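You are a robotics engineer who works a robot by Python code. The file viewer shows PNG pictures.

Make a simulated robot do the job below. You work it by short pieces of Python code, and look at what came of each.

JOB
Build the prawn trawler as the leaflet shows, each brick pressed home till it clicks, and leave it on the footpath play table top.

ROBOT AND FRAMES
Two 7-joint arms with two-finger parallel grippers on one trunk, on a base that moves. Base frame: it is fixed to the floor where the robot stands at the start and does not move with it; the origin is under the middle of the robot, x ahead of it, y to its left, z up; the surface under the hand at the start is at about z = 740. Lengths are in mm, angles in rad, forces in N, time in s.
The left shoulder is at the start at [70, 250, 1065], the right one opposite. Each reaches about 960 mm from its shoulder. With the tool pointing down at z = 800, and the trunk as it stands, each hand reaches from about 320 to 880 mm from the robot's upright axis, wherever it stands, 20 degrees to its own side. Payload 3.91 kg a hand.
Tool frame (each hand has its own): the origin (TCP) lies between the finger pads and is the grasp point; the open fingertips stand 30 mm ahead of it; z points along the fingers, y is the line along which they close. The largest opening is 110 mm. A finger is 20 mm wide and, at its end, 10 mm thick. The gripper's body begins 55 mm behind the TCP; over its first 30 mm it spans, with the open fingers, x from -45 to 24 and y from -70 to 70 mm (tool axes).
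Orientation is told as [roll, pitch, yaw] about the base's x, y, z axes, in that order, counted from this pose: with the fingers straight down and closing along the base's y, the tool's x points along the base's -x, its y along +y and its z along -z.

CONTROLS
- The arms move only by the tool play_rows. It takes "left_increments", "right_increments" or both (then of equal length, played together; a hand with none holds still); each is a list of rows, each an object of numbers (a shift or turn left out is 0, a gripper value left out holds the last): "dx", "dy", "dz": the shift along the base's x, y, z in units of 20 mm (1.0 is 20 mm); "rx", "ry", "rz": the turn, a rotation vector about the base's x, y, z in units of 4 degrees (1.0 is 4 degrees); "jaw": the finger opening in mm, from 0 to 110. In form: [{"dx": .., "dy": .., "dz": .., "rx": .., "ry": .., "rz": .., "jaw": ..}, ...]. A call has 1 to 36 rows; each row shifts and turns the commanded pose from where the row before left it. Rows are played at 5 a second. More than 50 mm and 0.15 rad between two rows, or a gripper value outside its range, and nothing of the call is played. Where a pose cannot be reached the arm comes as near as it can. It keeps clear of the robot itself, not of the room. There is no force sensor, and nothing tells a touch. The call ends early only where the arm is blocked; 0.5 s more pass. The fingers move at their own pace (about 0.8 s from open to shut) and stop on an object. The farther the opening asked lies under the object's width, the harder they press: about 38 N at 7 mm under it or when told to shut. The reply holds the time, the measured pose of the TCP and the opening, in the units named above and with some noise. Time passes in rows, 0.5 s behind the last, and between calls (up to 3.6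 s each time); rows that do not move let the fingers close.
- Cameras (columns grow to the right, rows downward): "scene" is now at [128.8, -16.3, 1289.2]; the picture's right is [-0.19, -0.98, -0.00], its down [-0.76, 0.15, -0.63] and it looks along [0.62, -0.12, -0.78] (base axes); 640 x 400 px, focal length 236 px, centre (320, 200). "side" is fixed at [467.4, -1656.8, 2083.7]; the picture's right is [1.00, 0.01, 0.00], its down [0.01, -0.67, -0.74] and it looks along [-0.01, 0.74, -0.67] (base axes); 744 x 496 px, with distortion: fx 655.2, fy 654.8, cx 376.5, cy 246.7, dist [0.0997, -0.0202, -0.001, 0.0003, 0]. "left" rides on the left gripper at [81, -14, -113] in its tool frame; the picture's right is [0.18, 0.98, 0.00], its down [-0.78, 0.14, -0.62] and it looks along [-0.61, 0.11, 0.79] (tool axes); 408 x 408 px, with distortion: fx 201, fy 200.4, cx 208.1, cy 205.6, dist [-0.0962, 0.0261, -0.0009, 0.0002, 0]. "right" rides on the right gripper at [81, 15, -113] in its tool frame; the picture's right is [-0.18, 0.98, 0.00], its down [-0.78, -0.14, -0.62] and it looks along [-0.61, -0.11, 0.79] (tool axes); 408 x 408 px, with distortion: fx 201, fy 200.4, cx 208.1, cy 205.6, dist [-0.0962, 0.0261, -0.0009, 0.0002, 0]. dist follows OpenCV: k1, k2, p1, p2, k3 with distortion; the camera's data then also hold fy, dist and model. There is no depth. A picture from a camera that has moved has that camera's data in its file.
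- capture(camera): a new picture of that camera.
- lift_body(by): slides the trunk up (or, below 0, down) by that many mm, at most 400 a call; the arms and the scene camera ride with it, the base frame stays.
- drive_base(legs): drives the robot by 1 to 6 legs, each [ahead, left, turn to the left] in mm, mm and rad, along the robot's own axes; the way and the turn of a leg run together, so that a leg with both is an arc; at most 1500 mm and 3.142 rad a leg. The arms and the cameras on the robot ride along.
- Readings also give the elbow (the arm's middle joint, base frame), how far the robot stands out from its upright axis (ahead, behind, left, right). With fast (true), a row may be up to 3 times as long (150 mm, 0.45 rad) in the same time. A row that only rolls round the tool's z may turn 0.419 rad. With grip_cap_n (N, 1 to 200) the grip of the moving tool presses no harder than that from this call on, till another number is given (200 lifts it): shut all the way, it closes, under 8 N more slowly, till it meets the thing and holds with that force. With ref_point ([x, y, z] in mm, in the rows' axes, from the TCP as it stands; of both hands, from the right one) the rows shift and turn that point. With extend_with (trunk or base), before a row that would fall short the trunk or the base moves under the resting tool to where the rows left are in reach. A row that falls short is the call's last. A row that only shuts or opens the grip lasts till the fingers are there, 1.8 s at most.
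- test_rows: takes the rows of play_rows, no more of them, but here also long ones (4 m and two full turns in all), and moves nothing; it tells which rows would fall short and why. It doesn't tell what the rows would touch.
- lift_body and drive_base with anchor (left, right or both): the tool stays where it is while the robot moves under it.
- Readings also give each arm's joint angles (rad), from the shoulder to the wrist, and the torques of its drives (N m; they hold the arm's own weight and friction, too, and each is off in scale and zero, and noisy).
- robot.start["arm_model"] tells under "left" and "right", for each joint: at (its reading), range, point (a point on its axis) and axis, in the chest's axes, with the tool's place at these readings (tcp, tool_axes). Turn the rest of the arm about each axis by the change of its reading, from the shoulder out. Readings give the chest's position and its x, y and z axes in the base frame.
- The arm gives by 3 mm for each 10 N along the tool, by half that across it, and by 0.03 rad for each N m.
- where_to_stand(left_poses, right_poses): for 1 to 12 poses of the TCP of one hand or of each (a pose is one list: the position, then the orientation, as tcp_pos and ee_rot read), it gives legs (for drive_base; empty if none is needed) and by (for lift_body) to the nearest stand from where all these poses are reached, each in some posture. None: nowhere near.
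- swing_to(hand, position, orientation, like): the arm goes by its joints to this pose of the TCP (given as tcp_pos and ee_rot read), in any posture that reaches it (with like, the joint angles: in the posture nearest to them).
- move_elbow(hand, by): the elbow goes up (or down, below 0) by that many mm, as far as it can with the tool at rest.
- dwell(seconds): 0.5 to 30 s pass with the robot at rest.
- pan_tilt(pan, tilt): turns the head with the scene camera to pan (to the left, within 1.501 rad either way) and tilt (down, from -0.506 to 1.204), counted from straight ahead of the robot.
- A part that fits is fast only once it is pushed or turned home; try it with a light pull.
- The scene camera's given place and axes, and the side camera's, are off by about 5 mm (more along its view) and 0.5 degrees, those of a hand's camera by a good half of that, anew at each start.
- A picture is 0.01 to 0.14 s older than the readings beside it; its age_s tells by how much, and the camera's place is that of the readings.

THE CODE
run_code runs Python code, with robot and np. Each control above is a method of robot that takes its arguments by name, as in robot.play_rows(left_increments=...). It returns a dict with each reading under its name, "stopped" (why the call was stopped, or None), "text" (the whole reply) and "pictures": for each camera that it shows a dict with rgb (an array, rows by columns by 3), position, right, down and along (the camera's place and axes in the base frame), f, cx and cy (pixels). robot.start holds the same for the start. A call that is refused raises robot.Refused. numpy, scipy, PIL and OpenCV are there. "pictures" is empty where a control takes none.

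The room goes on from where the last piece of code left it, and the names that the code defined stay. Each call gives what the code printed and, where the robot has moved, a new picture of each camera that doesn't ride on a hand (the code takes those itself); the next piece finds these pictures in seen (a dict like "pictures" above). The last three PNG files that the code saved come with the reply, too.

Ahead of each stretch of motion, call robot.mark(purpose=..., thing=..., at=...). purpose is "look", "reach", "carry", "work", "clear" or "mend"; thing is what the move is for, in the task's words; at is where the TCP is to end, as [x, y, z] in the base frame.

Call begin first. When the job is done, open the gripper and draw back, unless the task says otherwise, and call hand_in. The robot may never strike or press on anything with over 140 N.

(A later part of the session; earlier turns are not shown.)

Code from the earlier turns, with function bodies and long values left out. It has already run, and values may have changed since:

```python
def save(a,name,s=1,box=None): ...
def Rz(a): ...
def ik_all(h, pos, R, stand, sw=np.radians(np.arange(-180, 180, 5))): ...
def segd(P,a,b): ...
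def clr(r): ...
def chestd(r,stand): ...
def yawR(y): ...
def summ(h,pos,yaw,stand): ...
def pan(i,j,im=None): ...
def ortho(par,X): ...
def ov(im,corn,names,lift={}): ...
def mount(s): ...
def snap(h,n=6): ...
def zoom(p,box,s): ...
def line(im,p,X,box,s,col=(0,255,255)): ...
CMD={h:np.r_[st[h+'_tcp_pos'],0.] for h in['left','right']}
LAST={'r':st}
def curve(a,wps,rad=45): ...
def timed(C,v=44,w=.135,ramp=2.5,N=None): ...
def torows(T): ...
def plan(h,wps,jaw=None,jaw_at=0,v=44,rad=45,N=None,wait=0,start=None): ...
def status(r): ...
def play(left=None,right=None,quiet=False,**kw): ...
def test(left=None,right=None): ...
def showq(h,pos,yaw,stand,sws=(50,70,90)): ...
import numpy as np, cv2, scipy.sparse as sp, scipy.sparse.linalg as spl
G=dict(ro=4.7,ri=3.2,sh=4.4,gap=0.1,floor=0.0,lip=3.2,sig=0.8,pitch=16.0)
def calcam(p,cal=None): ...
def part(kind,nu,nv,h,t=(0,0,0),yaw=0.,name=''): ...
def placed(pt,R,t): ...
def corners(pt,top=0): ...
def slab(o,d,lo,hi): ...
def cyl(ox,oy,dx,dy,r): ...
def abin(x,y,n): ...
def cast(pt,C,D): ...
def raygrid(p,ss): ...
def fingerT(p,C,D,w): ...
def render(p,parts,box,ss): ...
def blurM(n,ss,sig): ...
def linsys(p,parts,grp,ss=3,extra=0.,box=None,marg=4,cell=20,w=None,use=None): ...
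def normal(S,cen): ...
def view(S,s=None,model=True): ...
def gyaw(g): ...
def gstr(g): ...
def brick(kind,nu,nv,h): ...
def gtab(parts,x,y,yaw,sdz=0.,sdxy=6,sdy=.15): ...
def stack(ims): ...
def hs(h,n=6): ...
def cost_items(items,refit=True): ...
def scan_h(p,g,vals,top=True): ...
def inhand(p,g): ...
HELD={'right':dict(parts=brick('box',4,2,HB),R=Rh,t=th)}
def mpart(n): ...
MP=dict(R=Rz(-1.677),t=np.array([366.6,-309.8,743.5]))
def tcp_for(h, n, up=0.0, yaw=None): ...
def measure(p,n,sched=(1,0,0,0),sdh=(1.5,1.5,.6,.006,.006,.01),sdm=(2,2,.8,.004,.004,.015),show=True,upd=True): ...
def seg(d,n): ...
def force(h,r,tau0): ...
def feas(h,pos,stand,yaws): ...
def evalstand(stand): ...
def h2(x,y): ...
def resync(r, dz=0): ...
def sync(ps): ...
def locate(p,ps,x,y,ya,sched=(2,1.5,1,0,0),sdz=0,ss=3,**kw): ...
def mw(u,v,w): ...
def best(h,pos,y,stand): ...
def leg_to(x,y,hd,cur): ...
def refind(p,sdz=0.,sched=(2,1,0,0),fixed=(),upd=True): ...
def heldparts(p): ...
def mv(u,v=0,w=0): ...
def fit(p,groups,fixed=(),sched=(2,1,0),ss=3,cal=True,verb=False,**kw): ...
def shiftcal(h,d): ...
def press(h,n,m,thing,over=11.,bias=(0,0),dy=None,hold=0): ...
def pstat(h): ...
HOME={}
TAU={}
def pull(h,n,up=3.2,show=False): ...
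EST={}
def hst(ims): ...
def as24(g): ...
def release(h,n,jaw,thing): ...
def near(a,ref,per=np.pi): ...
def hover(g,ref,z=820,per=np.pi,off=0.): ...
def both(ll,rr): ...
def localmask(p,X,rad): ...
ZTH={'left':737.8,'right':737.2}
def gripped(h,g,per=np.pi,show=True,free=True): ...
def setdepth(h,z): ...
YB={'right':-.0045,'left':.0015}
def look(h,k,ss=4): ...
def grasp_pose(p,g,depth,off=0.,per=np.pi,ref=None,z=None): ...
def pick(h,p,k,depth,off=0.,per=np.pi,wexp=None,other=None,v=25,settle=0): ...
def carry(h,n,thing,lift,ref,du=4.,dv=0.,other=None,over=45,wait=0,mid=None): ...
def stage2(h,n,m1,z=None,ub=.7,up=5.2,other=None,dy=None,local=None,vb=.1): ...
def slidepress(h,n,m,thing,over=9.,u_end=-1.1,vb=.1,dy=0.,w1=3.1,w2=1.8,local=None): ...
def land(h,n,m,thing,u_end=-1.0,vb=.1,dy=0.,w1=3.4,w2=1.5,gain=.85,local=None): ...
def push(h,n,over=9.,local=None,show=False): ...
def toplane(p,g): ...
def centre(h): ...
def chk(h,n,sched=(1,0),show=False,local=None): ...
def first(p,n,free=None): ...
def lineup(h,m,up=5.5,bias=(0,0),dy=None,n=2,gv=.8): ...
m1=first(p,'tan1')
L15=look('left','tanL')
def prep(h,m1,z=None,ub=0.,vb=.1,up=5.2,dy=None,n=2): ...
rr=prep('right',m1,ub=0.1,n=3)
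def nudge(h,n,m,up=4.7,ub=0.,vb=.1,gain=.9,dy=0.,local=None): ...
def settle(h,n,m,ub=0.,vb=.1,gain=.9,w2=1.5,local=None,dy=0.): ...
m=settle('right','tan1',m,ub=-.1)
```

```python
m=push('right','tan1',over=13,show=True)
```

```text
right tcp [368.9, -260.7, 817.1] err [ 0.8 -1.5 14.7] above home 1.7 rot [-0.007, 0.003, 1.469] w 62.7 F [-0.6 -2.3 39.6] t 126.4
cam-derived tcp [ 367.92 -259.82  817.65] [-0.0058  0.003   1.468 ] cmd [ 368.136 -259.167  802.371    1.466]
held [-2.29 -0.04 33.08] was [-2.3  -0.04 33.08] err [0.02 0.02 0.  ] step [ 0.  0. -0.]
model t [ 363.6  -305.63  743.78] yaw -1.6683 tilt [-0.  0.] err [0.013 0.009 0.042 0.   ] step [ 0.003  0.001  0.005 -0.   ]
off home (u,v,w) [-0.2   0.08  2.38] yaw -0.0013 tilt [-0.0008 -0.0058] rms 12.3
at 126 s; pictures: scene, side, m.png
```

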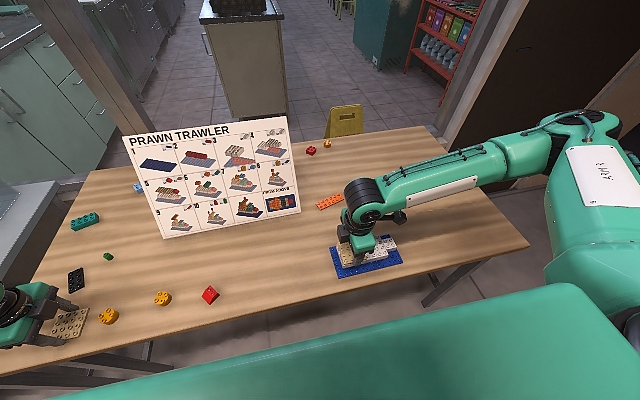

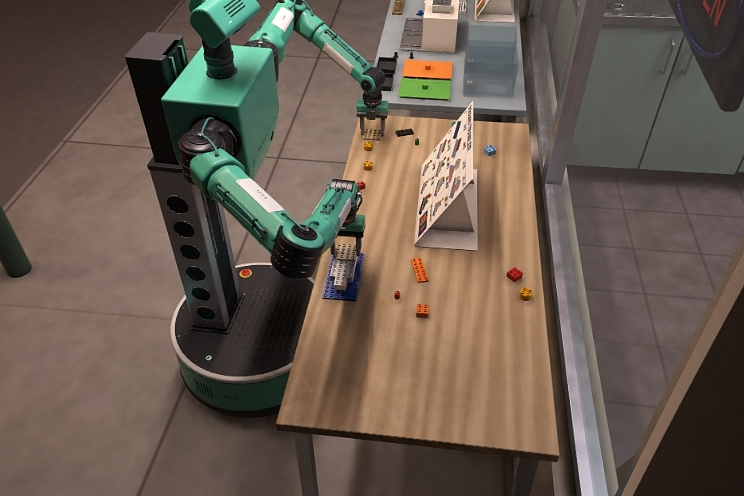

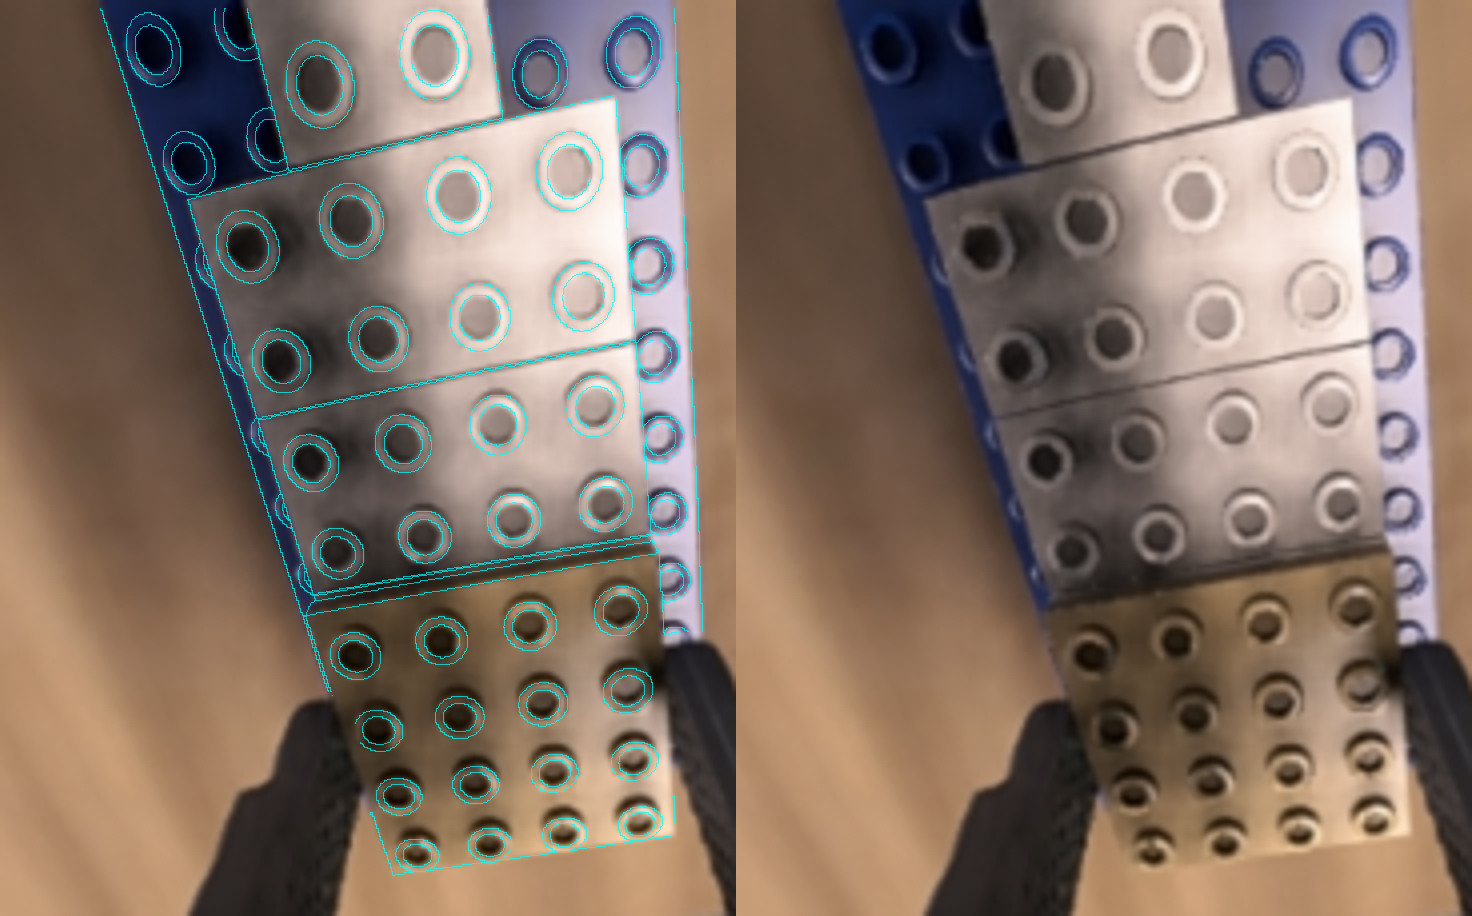

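```python
m=push('right','tan1',over=20,show=False)
m2=measure(m['p'],'tan1',sched=(1,0),sdh=(1.5,1.5,2,.02,.02,.01),sdm=(3,3,1.5,.01,.01,.015),upd=False)
```

```text
right tcp [368.7, -261.3, 815.4] err [ 0.6 -2.1 20. ] above home 0.0 rot [-0.001, 0.005, 1.468] w 62.7 F [-2.4 -8.3 52.1] t 127.2
cam-derived tcp [ 368.9  -260.99  815.13] [-1.1000e-03  4.8000e-03  1.4677e+00] cmd [ 368.136 -259.167  795.371    1.466]
held [-2.310e+00 -3.000e-02  3.308e+01] was [-2.3  -0.04 33.08] err [0.02 0.02 0.  ] step [0. 0. 0.]
model t [ 364.39 -306.84  744.04] yaw -1.6686 tilt [-0.  0.] err [0.012 0.009 0.038 0.   ] step [ 0.004  0.003  0.025 -0.   ]
off home (u,v,w) [-0.22  0.09 -0.41] yaw -0.0009 tilt [-0.0027 -0.0011] rms 11.9
held [-2.150e+00 -3.000e-02  3.285e+01] was [-2.3  -0.04 33.08] err [0.03 0.08 0.11] step [ 0.    0.02 -0.02]
model t [ 364.43 -306.97  743.95] yaw -1.6692 tilt [-0.0011  0.0045] err [0.017 0.019 0.042 0.   ] step [ 0.001  0.003  0.01  -0.   ]
off home (u,v,w) [-0.02  0.06  0.13] yaw -0.0008 tilt [-0.0025  0.0007] rms 11.9
at 127 s; pictures: scene, side, m.png
```

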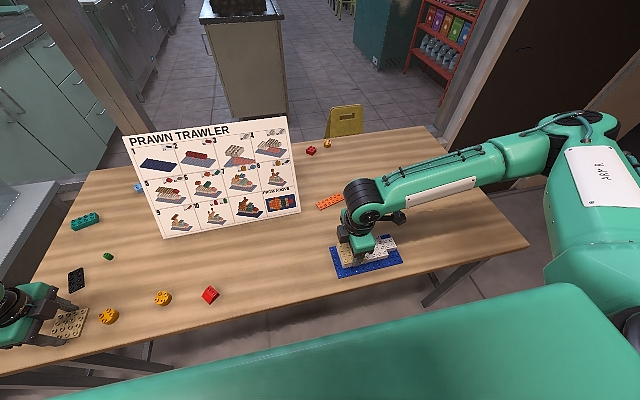

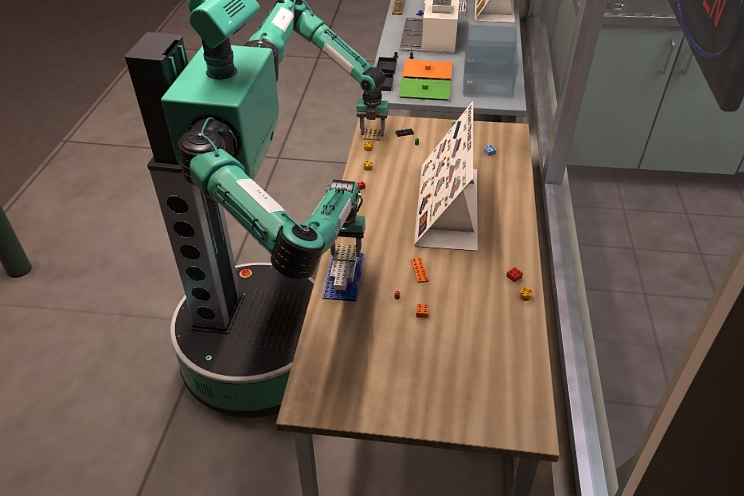

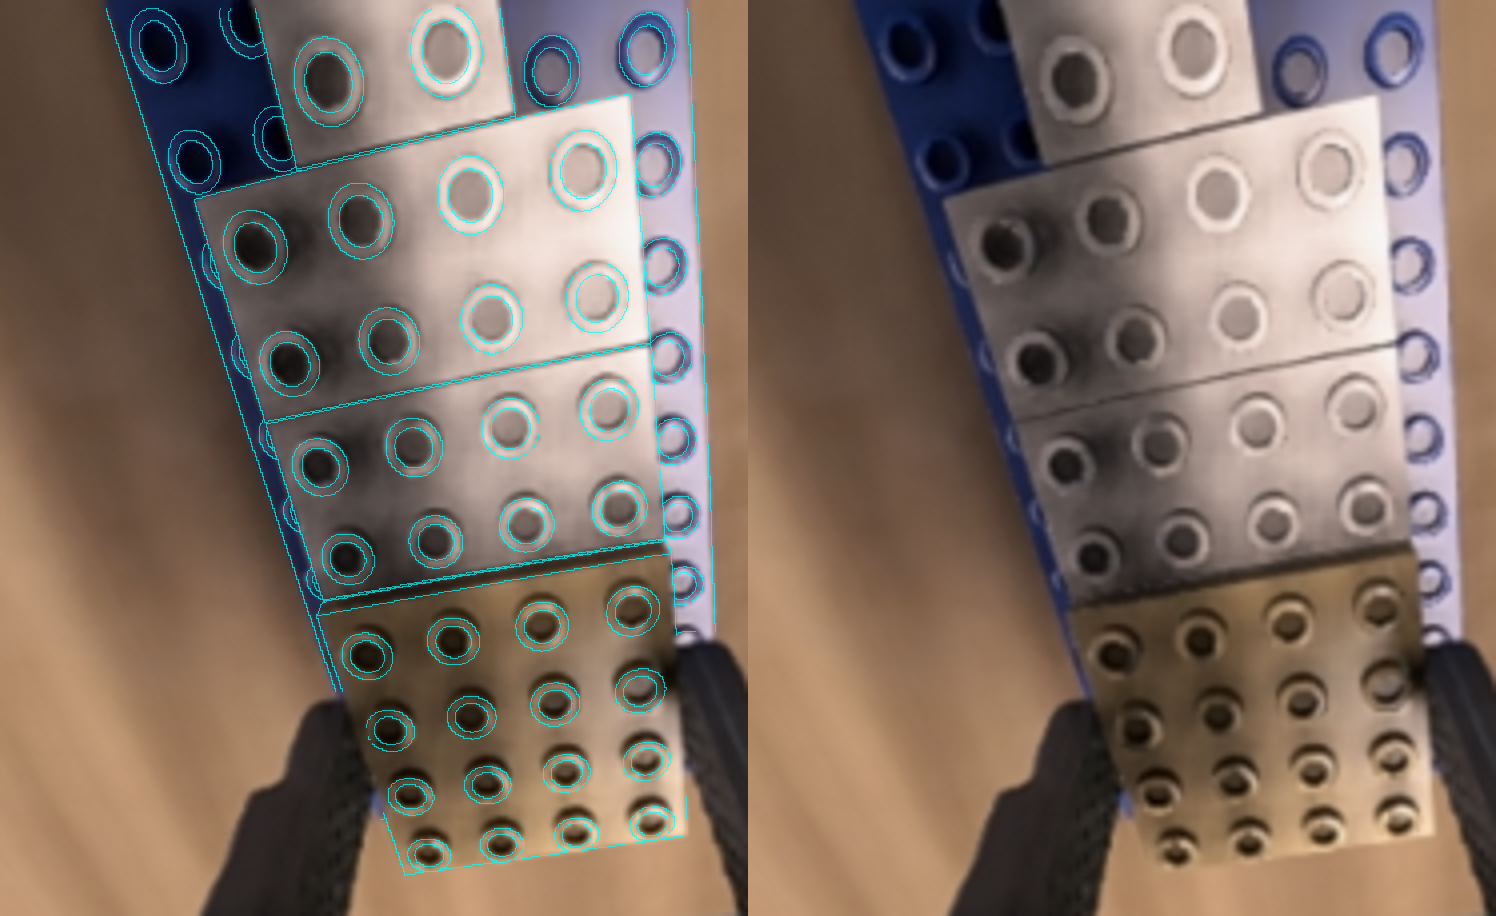

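```python
m=pull('right','tan1',up=3)
assert m['rel'][2]<0.7 and m['gm']['t'][2]>745
release('right','tan1',80,'tan 4x4 plate')
c=CMD['right'];TR_=hover(EST['or'],1.47,per=np.pi/2);print(TR_)
rr=plan('right',[c+[0,0,55,0],TR_+[-25,15,40,0],TR_],rad=40,jaw=56,jaw_at=4)
m1=carry('left','tan2','tan 4x4 plate',870,-1.67,du=4,over=45,other=rr)
R24=look('right','or')
```

```text
right tcp [368.8, -261.1, 817.5] err [ 0.7 -1.9 -0.9] above home 2.1 rot [0.001, 0.005, 1.466] w 62.7 F [-0.4  1.6 -3. ] t 128.3
cam-derived tcp [ 368.56 -260.44  818.14] [1.0000e-03 5.5000e-03 1.4677e+00] cmd [ 368.136 -259.167  818.371    1.466]
held [-2.320e+00 -3.000e-02  3.308e+01] was [-2.3  -0.04 33.08] err [0.02 0.02 0.  ] step [ 0.    0.01 -0.  ]
model t [ 363.97 -306.47  746.95] yaw -1.6691 tilt [0.0005 0.0063] err [0.017 0.02  0.043 0.   ] step [ 0.002  0.006  0.019 -0.   ]
off home (u,v,w) [-0.15  0.06 -0.  ] yaw -0.0012 tilt [0.0029 0.0011] rms 11.8
[ 583.47243535 -448.34662828  820.            1.4973007 ]
hover [ 362.2766853  -324.83461058  825.80940787   -1.67174294]
every row is in reach 23 11
left tcp [363.4, -322.7, 828.1] err [1.1 2.1 2.3] rot [0.001, -0.004, -1.674] w 62.7 q [ 1.42 -0.22 -1.77  1.51  1.43 -1.4   0.24] elb [ 465.   24. 1081.]
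right tcp [583.4, -449.7, 820.7] err [-0.1 -1.4  0.7] rot [0.002, 0.002, 1.493] w 55.9 q [ 1.53  0.81 -1.86  1.52  1.56 -1.25 -0.93] elb [ 277. -618. 1129.]
t 135.2 chest [0.4, -47.2, 1147.2] base [-0.8, -42.9, -0.141] stopped None
cam-derived tcp [ 362.56 -323.09  827.65] [ 0.0041 -0.0023 -1.6762] cmd [ 362.277 -324.835  825.809   -1.672]
held [-1.57 -0.08 33.99] was [-1.56 -0.11 33.81] err [0.03 0.07 0.13] step [ 0. -0. -0.]
model t [ 363.98 -305.61  745.3 ] yaw -1.6739 tilt [-0. -0.] err [0.021 0.01  0.044 0.   ] step [-0.001  0.    -0.    -0.   ]
off home (u,v,w) [3.19 0.44 9.96] yaw -0.0003 tilt [-0.001  -0.0031] rms 14.2
depths: kin 34.41 pick 33.81 hover 33.99
cam-derived tcp [ 583.39 -448.17  819.92] [2.3000e-03 5.0000e-04 1.4952e+00] cmd [ 583.472 -448.347  820.       1.497]
t [ 584.71 -447.71  736.4 ] yaw -0.0883 tilt [-0.  0.] err [0.06  0.169 0.384 0.003] step [-0.007 -0.003  0.013 -0.   ] rms 9.2
at 135 s; pictures: scene, side, m.png, b.png
```

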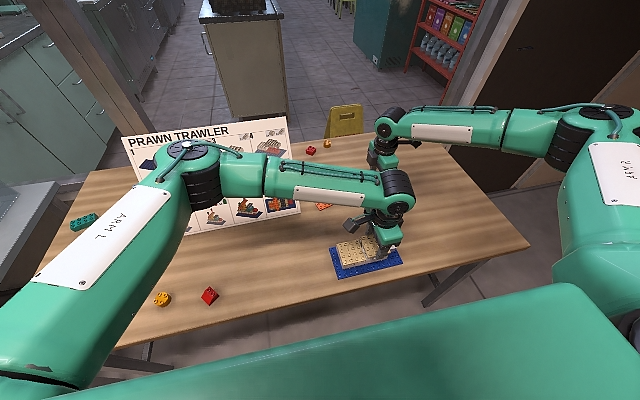

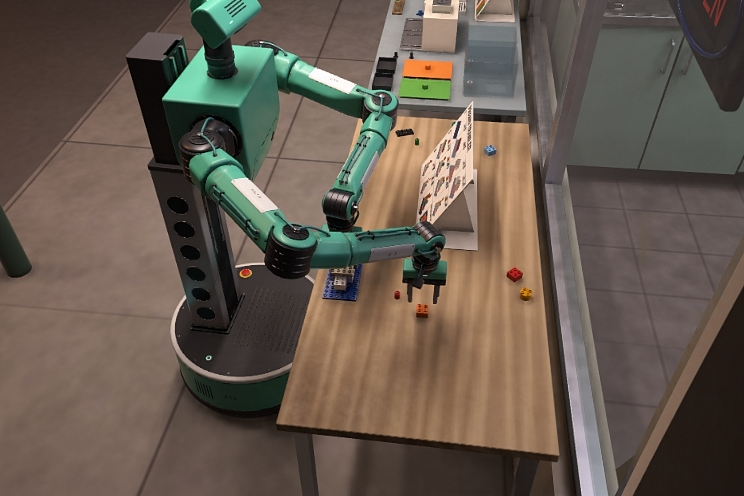

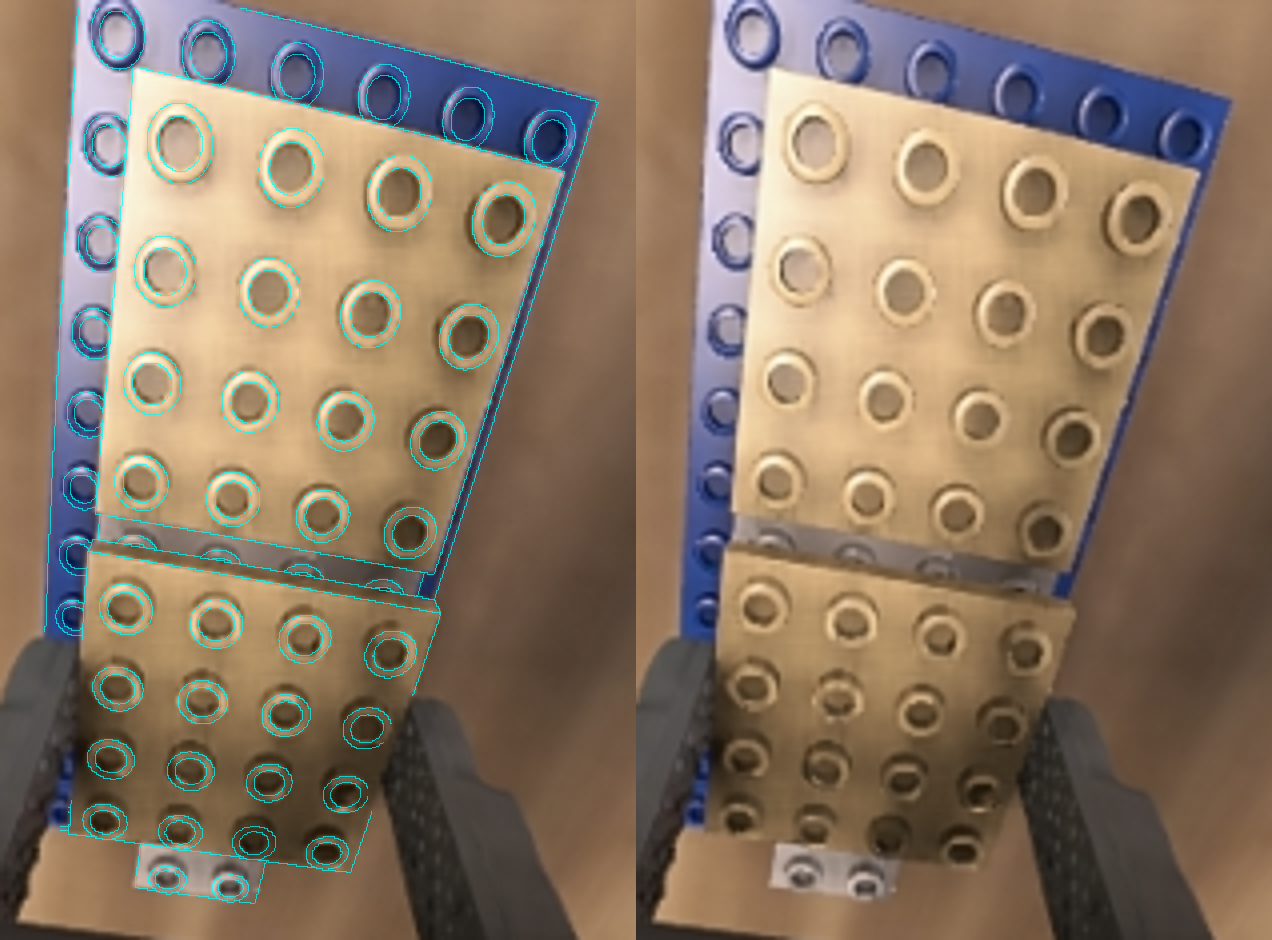

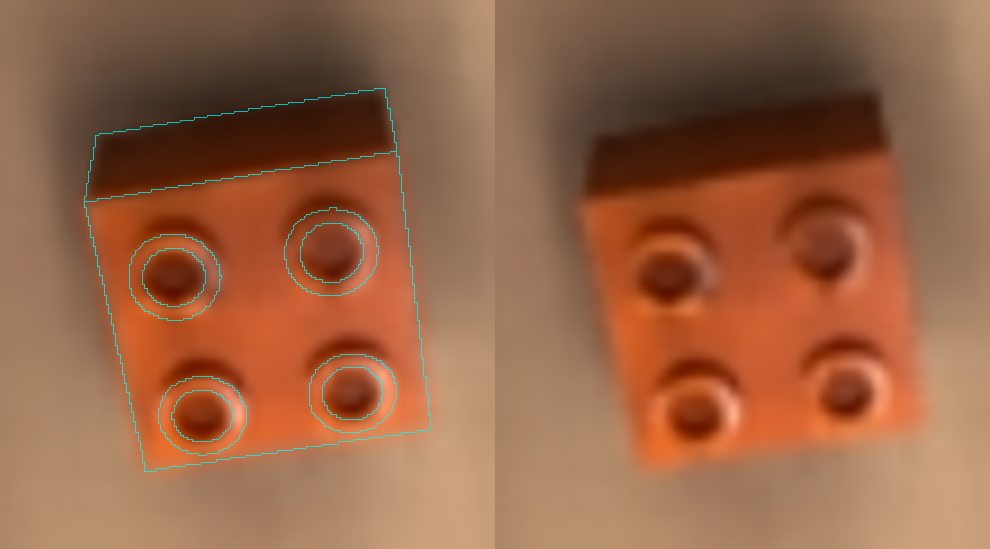

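```python
ll=prep('left',m1,ub=1.6,up=5.3,n=2)+seg(mv(-1.7,0,0),1)
EST['or']=toplane(R24,EST['or'])
R25=pick('right',R24,'or',40.5,off=-1.0,per=np.pi/2,other=ll)
m=chk('left','tan2',sched=(2,1,0))
```

```text
[ 584.58571003 -449.65942991  777.7           1.4825141 ]
right tcp [584.2, -451.8, 777.1] err [-0.4 -2.1 -0.6] above home -0.6 rot [0.0, 0.006, 1.478] w 30.2 F [ 0.9  1.2 -1.2] t 137.1
cam-derived tcp [ 583.58 -450.2   777.04] [-2.0000e-04  7.0000e-03  1.4817e+00] cmd [ 584.586 -449.659  777.7      1.483]
in hand [-3.4  -0.16 40.31] kinematic depth 39.87 yaw -1.5773 t [ 584.03 -447.11  736.71] yaw -0.0956 tilt [0. 0.] err [0.099 0.298 0.463 0.005] step [-0.004  0.004  0.005  0.   ] rms 12.1
cam-derived tcp [ 361.21 -319.57  822.29] [ 0.0027 -0.0031 -1.676 ] cmd [ 362.327 -321.536  821.153   -1.668]
held [-1.57 -0.13 33.99] was [-1.57 -0.08 33.99] err [0.03 0.02 0.  ] step [ 0.02 -0.    0.  ]
model t [ 363.09 -305.58  744.73] yaw -1.6734 tilt [ 0. -0.] err [0.02  0.01  0.041 0.   ] step [-0.005  0.004  0.002 -0.   ]
off home (u,v,w) [-0.22 -0.48  5.18] yaw -0.0019 tilt [-0.0019 -0.0017] rms 13.8
at 137 s; pictures: scene, side, g.png
```

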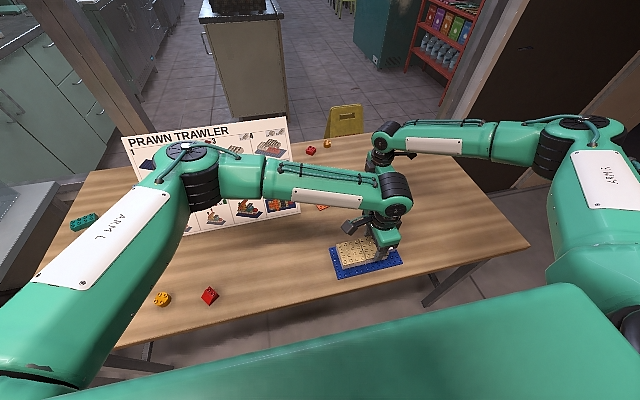

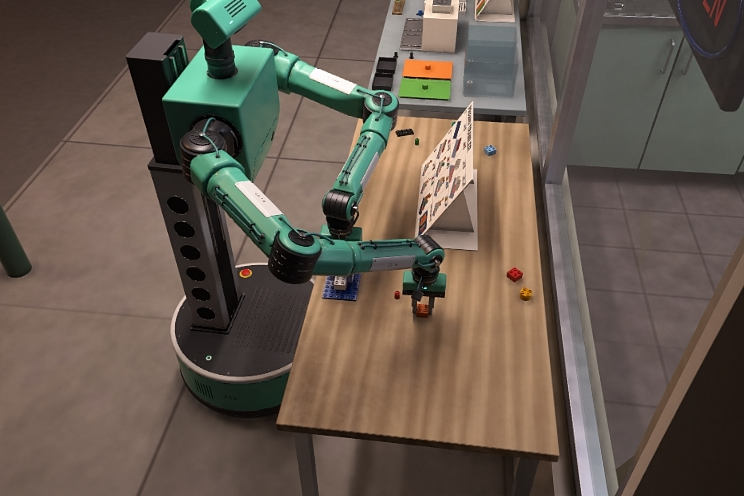

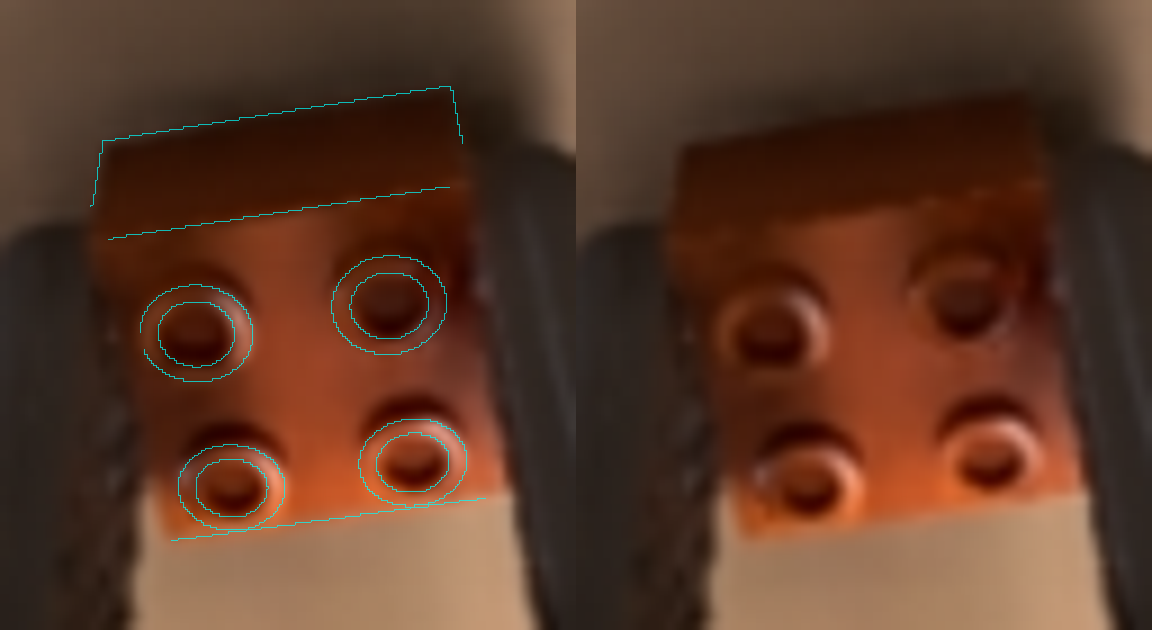

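```python
robot.mark(purpose='work',thing='tan 4x4 plate',at=[362,-321,816])
TAU['left']=np.array(LAST['r']['left_joint torques'])
m=settle('left','tan2',m,ub=-.4,vb=.05,dy=-.003)
```

```text
left tcp [362.7, -319.6, 820.3] err [-0.1  1.8  2.8] above home 4.3 rot [0.002, -0.004, -1.665] w 62.7 F [0.2 0.9 7.9] t 137.9
cam-derived tcp [ 362.98 -319.42  821.09] [ 1.2000e-03 -3.4000e-03 -1.6658e+00] cmd [ 362.817 -321.421  817.47    -1.665]
held [-1.55 -0.1  33.99] was [-1.57 -0.08 33.99] err [0.03 0.02 0.  ] step [ 0.02 -0.02 -0.  ]
model t [ 364.34 -304.97  745.55] yaw -1.6628 tilt [ 0. -0.] err [0.019 0.01  0.038 0.   ] step [-0.002  0.004  0.013 -0.   ]
off home (u,v,w) [ 0.18 -0.09  3.16] yaw -0.0017 tilt [-0.0021 -0.0002] rms 13.9
at 138 s; pictures: scene, side
```

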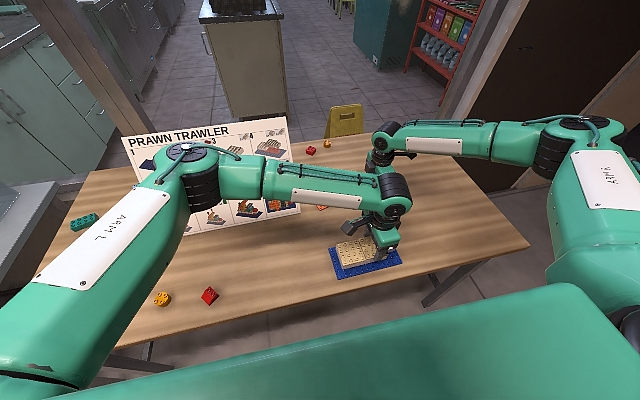

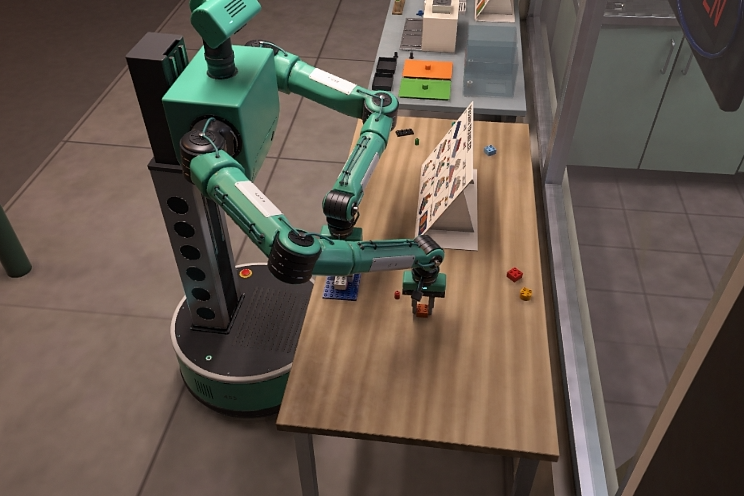

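```python
m=push('left','tan2',over=19.5,show=True)
```

```text
left tcp [363.0, -320.1, 814.0] err [ 0.2  1.3 17.5] above home -2.0 rot [0.004, -0.009, -1.665] w 63.2 F [-0.2  2.  41.3] t 138.8
cam-derived tcp [ 361.37 -319.09  813.63] [ 0.0038 -0.0083 -1.6651] cmd [ 362.817 -321.421  796.47    -1.665]
held [-2.58e+00 -1.00e-02  3.40e+01] was [-1.57 -0.08 33.99] err [0.04 0.03 0.  ] step [ 0.02 -0.    0.  ]
model t [ 362.84 -304.67  744.17] yaw -1.6629 tilt [ 0. -0.] err [0.018 0.009 0.036 0.   ] step [-0.002  0.     0.    -0.   ]
off home (u,v,w) [ 1.35 -0.02 -2.91] yaw 0.0007 tilt [-0.007  -0.0029] rms 14.4
at 139 s; pictures: scene, side, m.png
```

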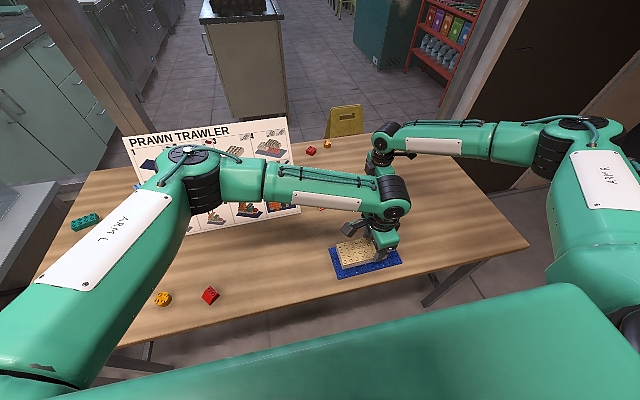

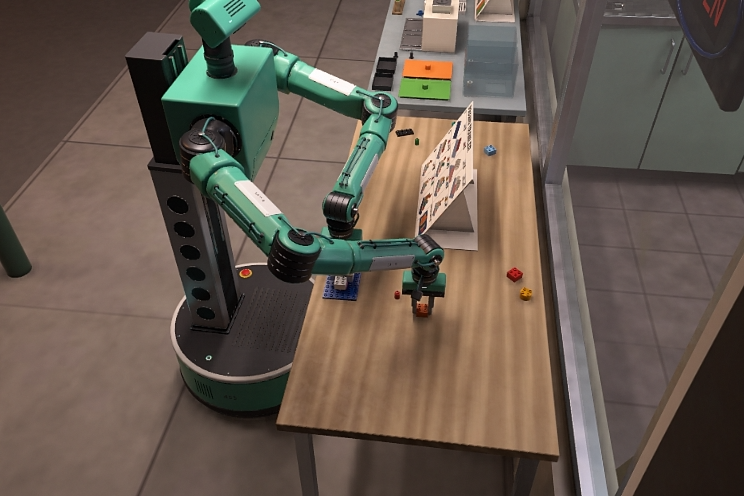

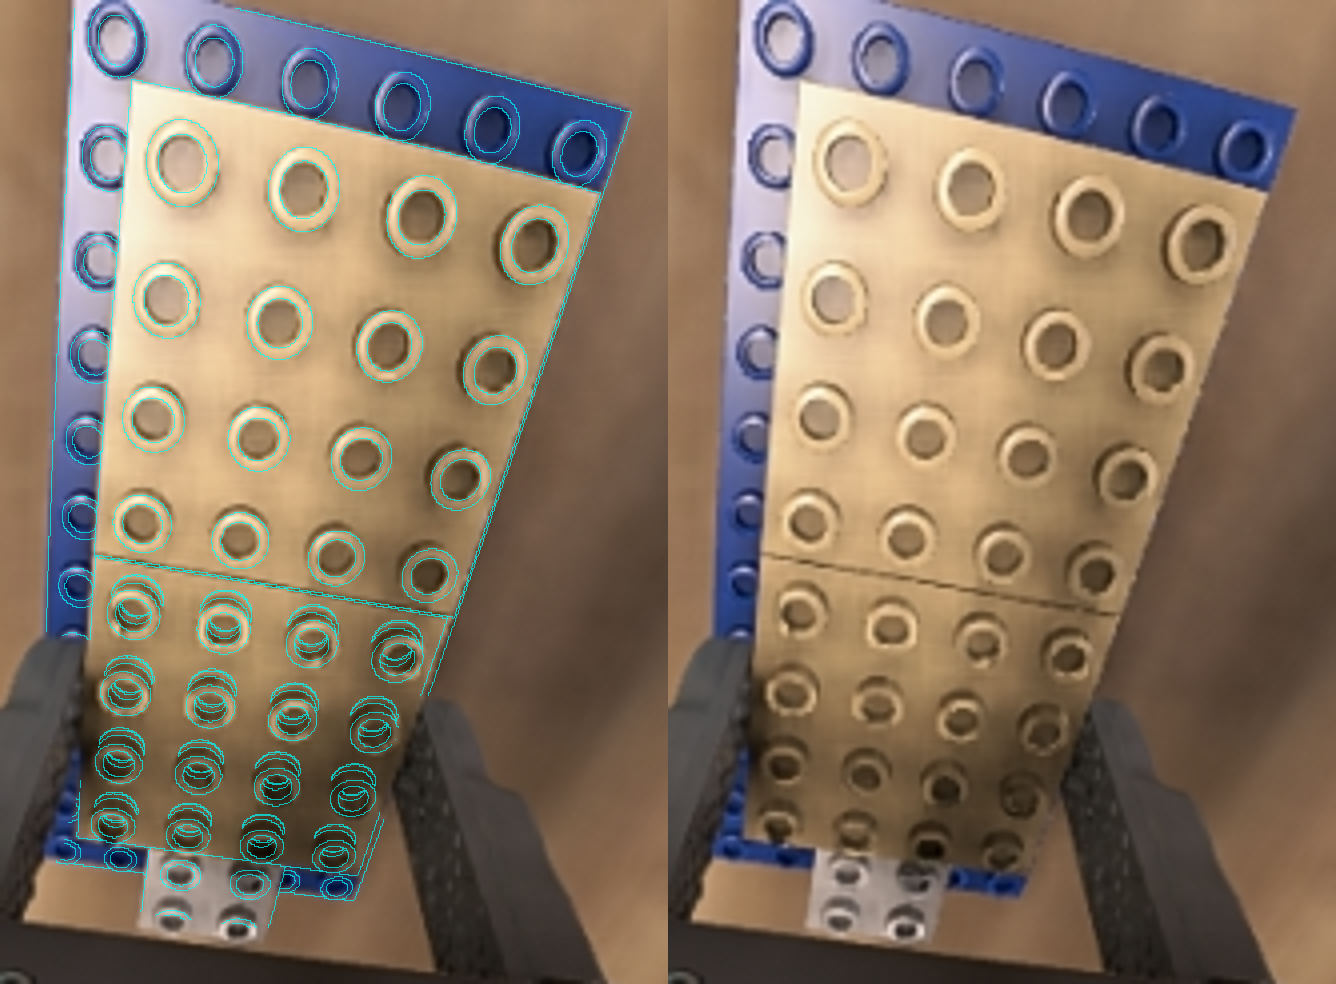

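```python
HELD['left']['t']=np.array([-1.5,-.05,31.4])
m2=measure(m['p'],'tan2',sched=(1,0),sdh=(1.5,1.5,2,.03,.03,.01),sdm=(3,3,1.5,.01,.01,.015),upd=False)
m3=measure(m['p'],'tan2',sched=(1,0),sdh=(1.5,1.5,2,0,0,.01),sdm=(3,3,1.5,.01,.01,.015),upd=False,show=False)
SCp=snap('scene',10);save(zoom(SCp,(320,220,420,290),12),'a.png')
```

```text
held [-1.18 -0.08 31.14] was [-1.5  -0.05 31.4 ] err [0.04 0.11 0.14] step [ 0.01 -0.    0.01]
model t [ 362.81 -304.55  743.96] yaw -1.6626 tilt [ 0.0012 -0.0035] err [0.025 0.016 0.042 0.   ] step [-0.001  0.002  0.004  0.   ]
off home (u,v,w) [-0.07 -0.11  0.19] yaw -0.0004 tilt [-0.0021  0.    ] rms 14.0
held [-1.430e+00 -2.000e-02  3.137e+01] was [-1.5  -0.05 31.4 ] err [0.03 0.07 0.13] step [0.   0.01 0.02]
model t [ 362.81 -304.55  743.96] yaw -1.6627 tilt [ 0.0012 -0.0035] err [0.025 0.016 0.042 0.   ] step [-0.004  0.004  0.011 -0.   ]
off home (u,v,w) [ 0.18 -0.06 -0.02] yaw 0.0006 tilt [-0.0104 -0.0044] rms 14.0
at 139 s; pictures: m.png, a.png
```

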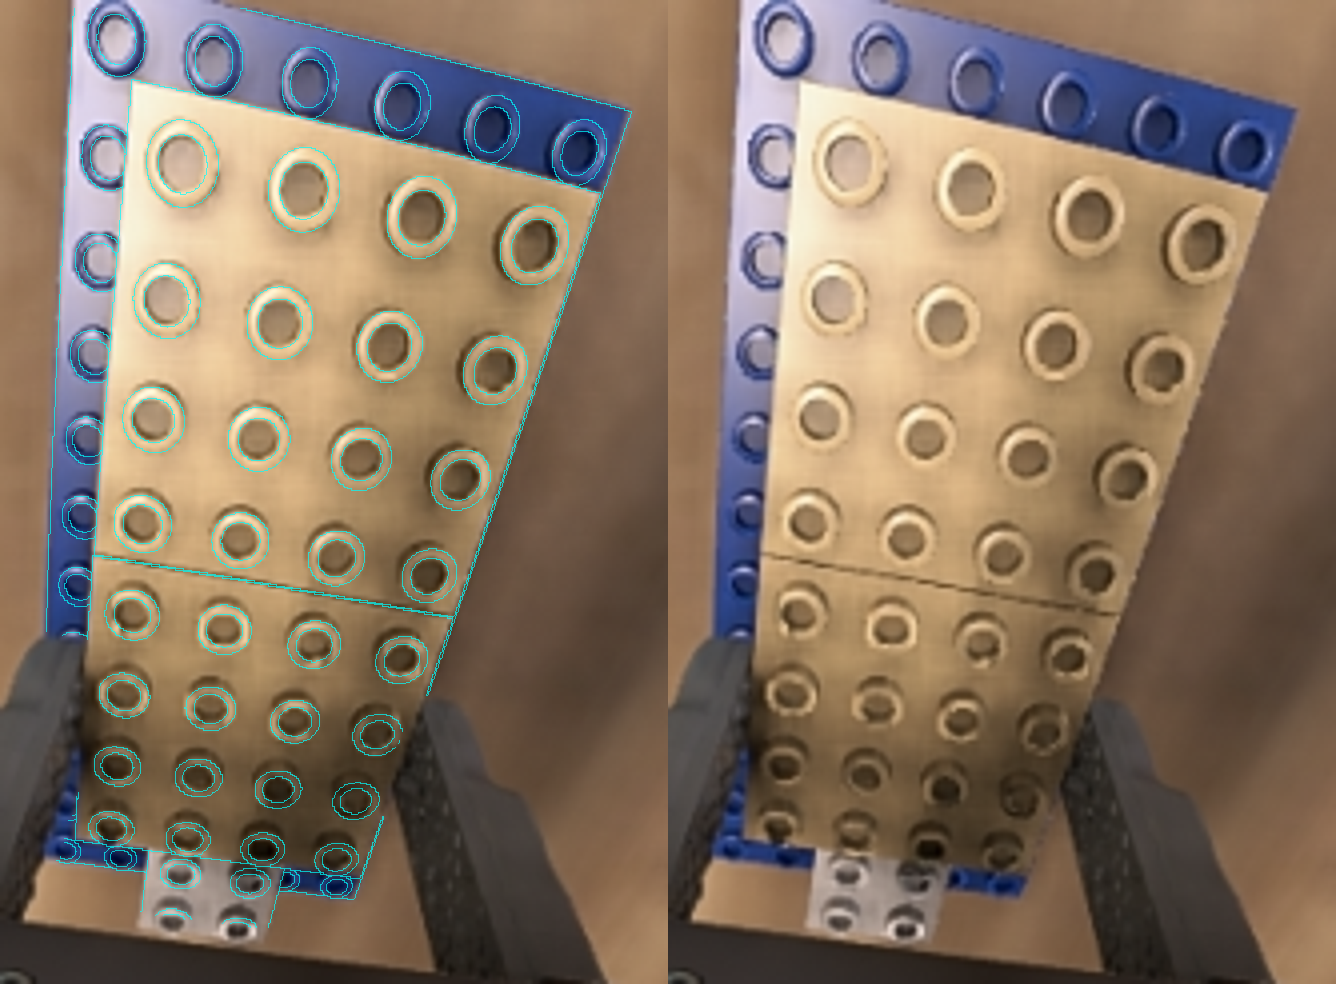

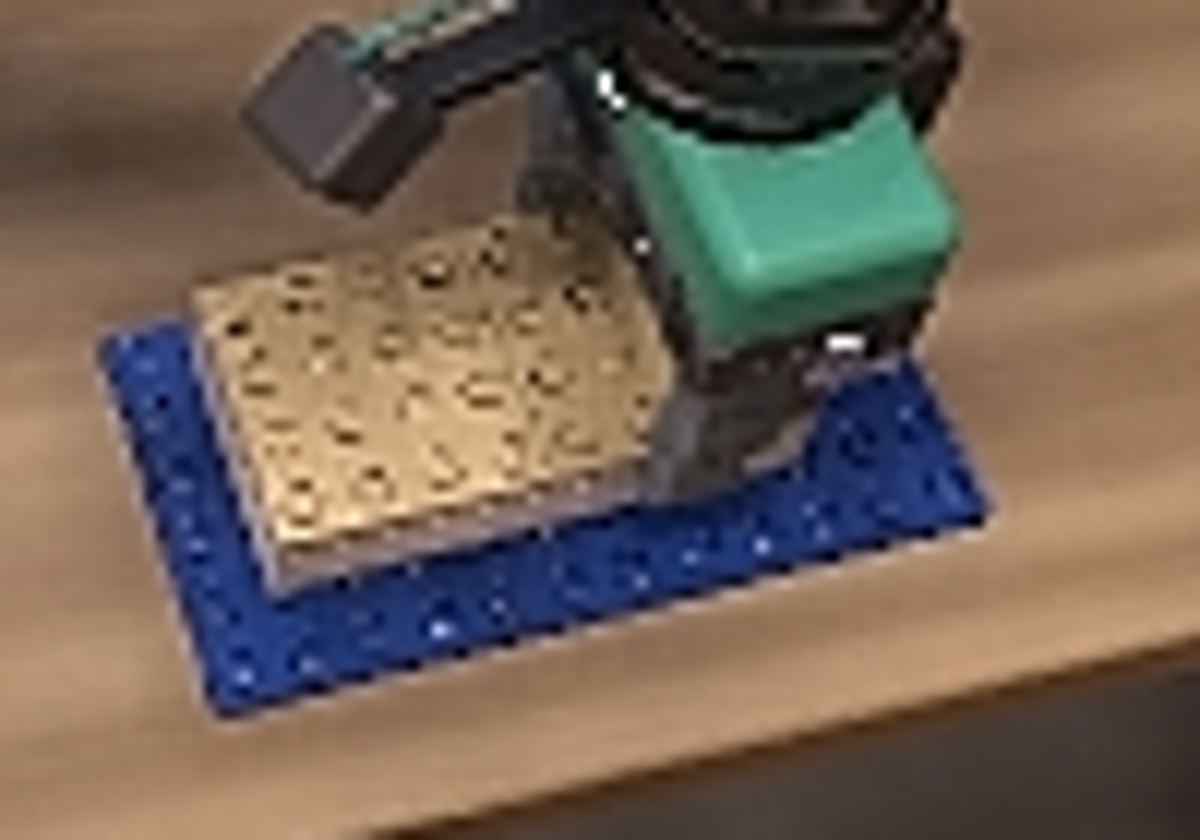

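```python
HOME['left']-=2.0
MP['R']=Rz(-1.6632);MP['t']=np.array([363.3,-305.2,743.8])
release('left','tan2',80,'tan 4x4 plate')
c=CMD['left'];T=hover(EST['slope'],-4.1,per=2*np.pi);print(T)
robot.mark(purpose='reach',thing='red slope brick',at=[float(T[0]),float(T[1]),774])
both(plan('left',[c+[0,0,48,0],T+[0,-25,30,.25],T],rad=35,jaw=56,jaw_at=4),None)
L17=look('left','slope')
```

```text
[393.83060237 121.3114771  820.          -4.13009949]
every row is in reach 22 0
left tcp [394.4, 124.3, 819.9] err [ 0.6  3.  -0.1] rot [0.007, -0.006, 2.158] w 56.1 q [ 1.66  0.94 -2.16  2.37  1.23 -1.18 -2.49] elb [ 398.  467. 1157.]
right tcp [584.1, -451.1, 778.8] err [-0.5 -1.4  1.1] rot [0.0, 0.007, 1.48] w 30.2 q [ 1.47  0.78 -1.88  1.47  1.52 -1.19 -0.92] elb [ 282. -614. 1109.]
t 145.2 chest [-0.8, -45.6, 1146.2] base [-0.8, -42.9, -0.141] stopped None
cam-derived tcp [393.53 125.3  821.12] [ 0.0057 -0.0054  2.1536] cmd [393.831 121.311 820.     -4.13 ]
t [396.53 117.76 742.85] yaw 2.1487 tilt [ 0. -0.] err [0.228 0.183 0.654 0.006] step [-0.005 -0.002 -0.011 -0.   ] rms 10.5
at 145 s; pictures: scene, side, b.png
```

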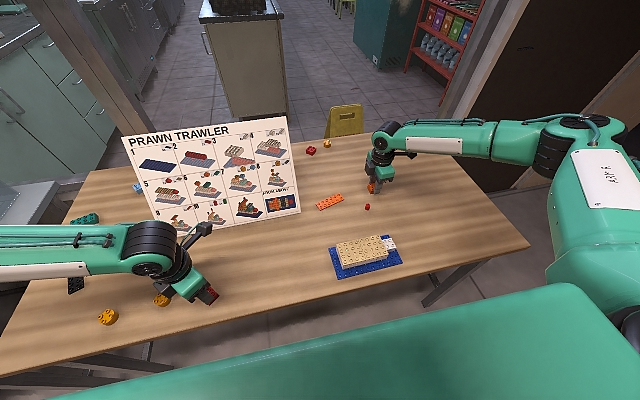

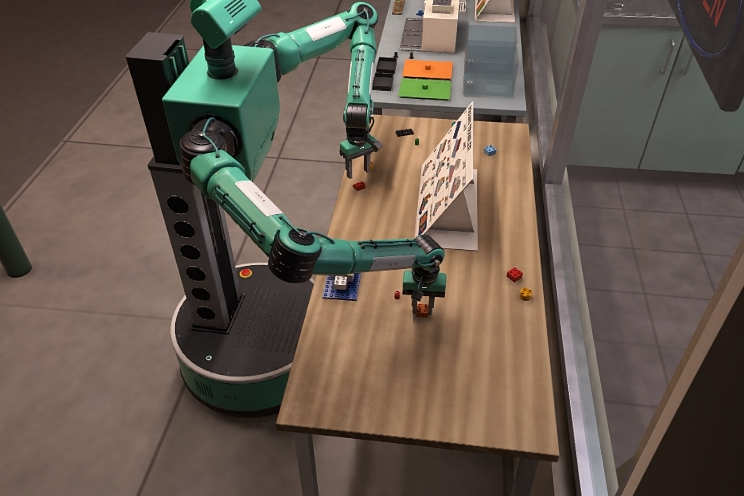

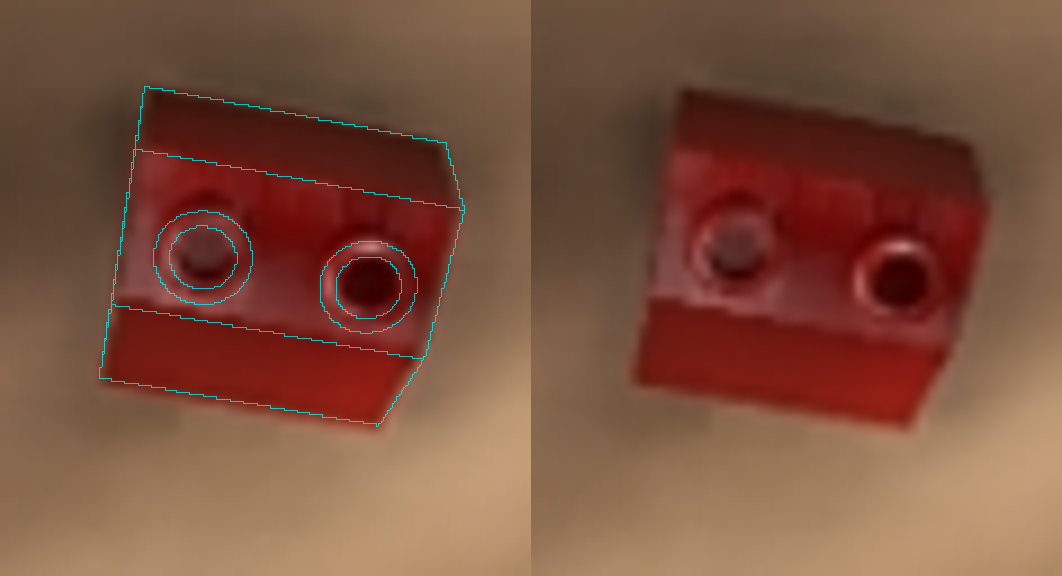

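```python
def grasp_pose(p,g,depth,off=0.,per=np.pi,ref=None,z=None):
    h=p['h'];ya=near(gyaw(g),CMD[h][3] if ref is None else ref,per)
    t=g['t']+(p['rd'][0]-p['tcp'])/2;t[2]=ZTH[h]
    return np.r_[t-yawR(ya)@np.array([off,0,depth]),ya]
g0=toplane(L17,EST['slope']);cs=[]
for lip in(3.2,4.8,6.4,8):
    G['lip']=lip;g,S=fit(L17,[dict(g0,sd=[3,3,0,0,0,.05])],sched=(1,0),ss=4);cs.append((S['cost'],lip,g[0],S));print(lip,round(S['cost'],3),gstr(g[0]))
_,G['lip'],EST['slope'],S=min(cs,key=lambda a:a[0]);save(view(S),'b.png')
```

```text
3.2 0.615 t [395.18 118.73 738.41] yaw 2.1475 tilt [ 0. -0.] err [0.076 0.076 0.    0.006] step [ 0.018 -0.023 -0.     0.   ]
4.8 0.542 t [395.24 118.74 738.41] yaw 2.1444 tilt [ 0. -0.] err [0.066 0.065 0.    0.005] step [ 0.008 -0.011 -0.    -0.   ]
6.4 0.486 t [395.38 118.55 738.41] yaw 2.1485 tilt [ 0. -0.] err [0.06  0.056 0.    0.004] step [-0.001 -0.004 -0.    -0.   ]
8 0.528 t [395.55 118.27 738.41] yaw 2.1550 tilt [-0. -0.] err [0.067 0.066 0.    0.005] step [-0.014  0.015 -0.    -0.001]
at 145 s; pictures: b.png
```

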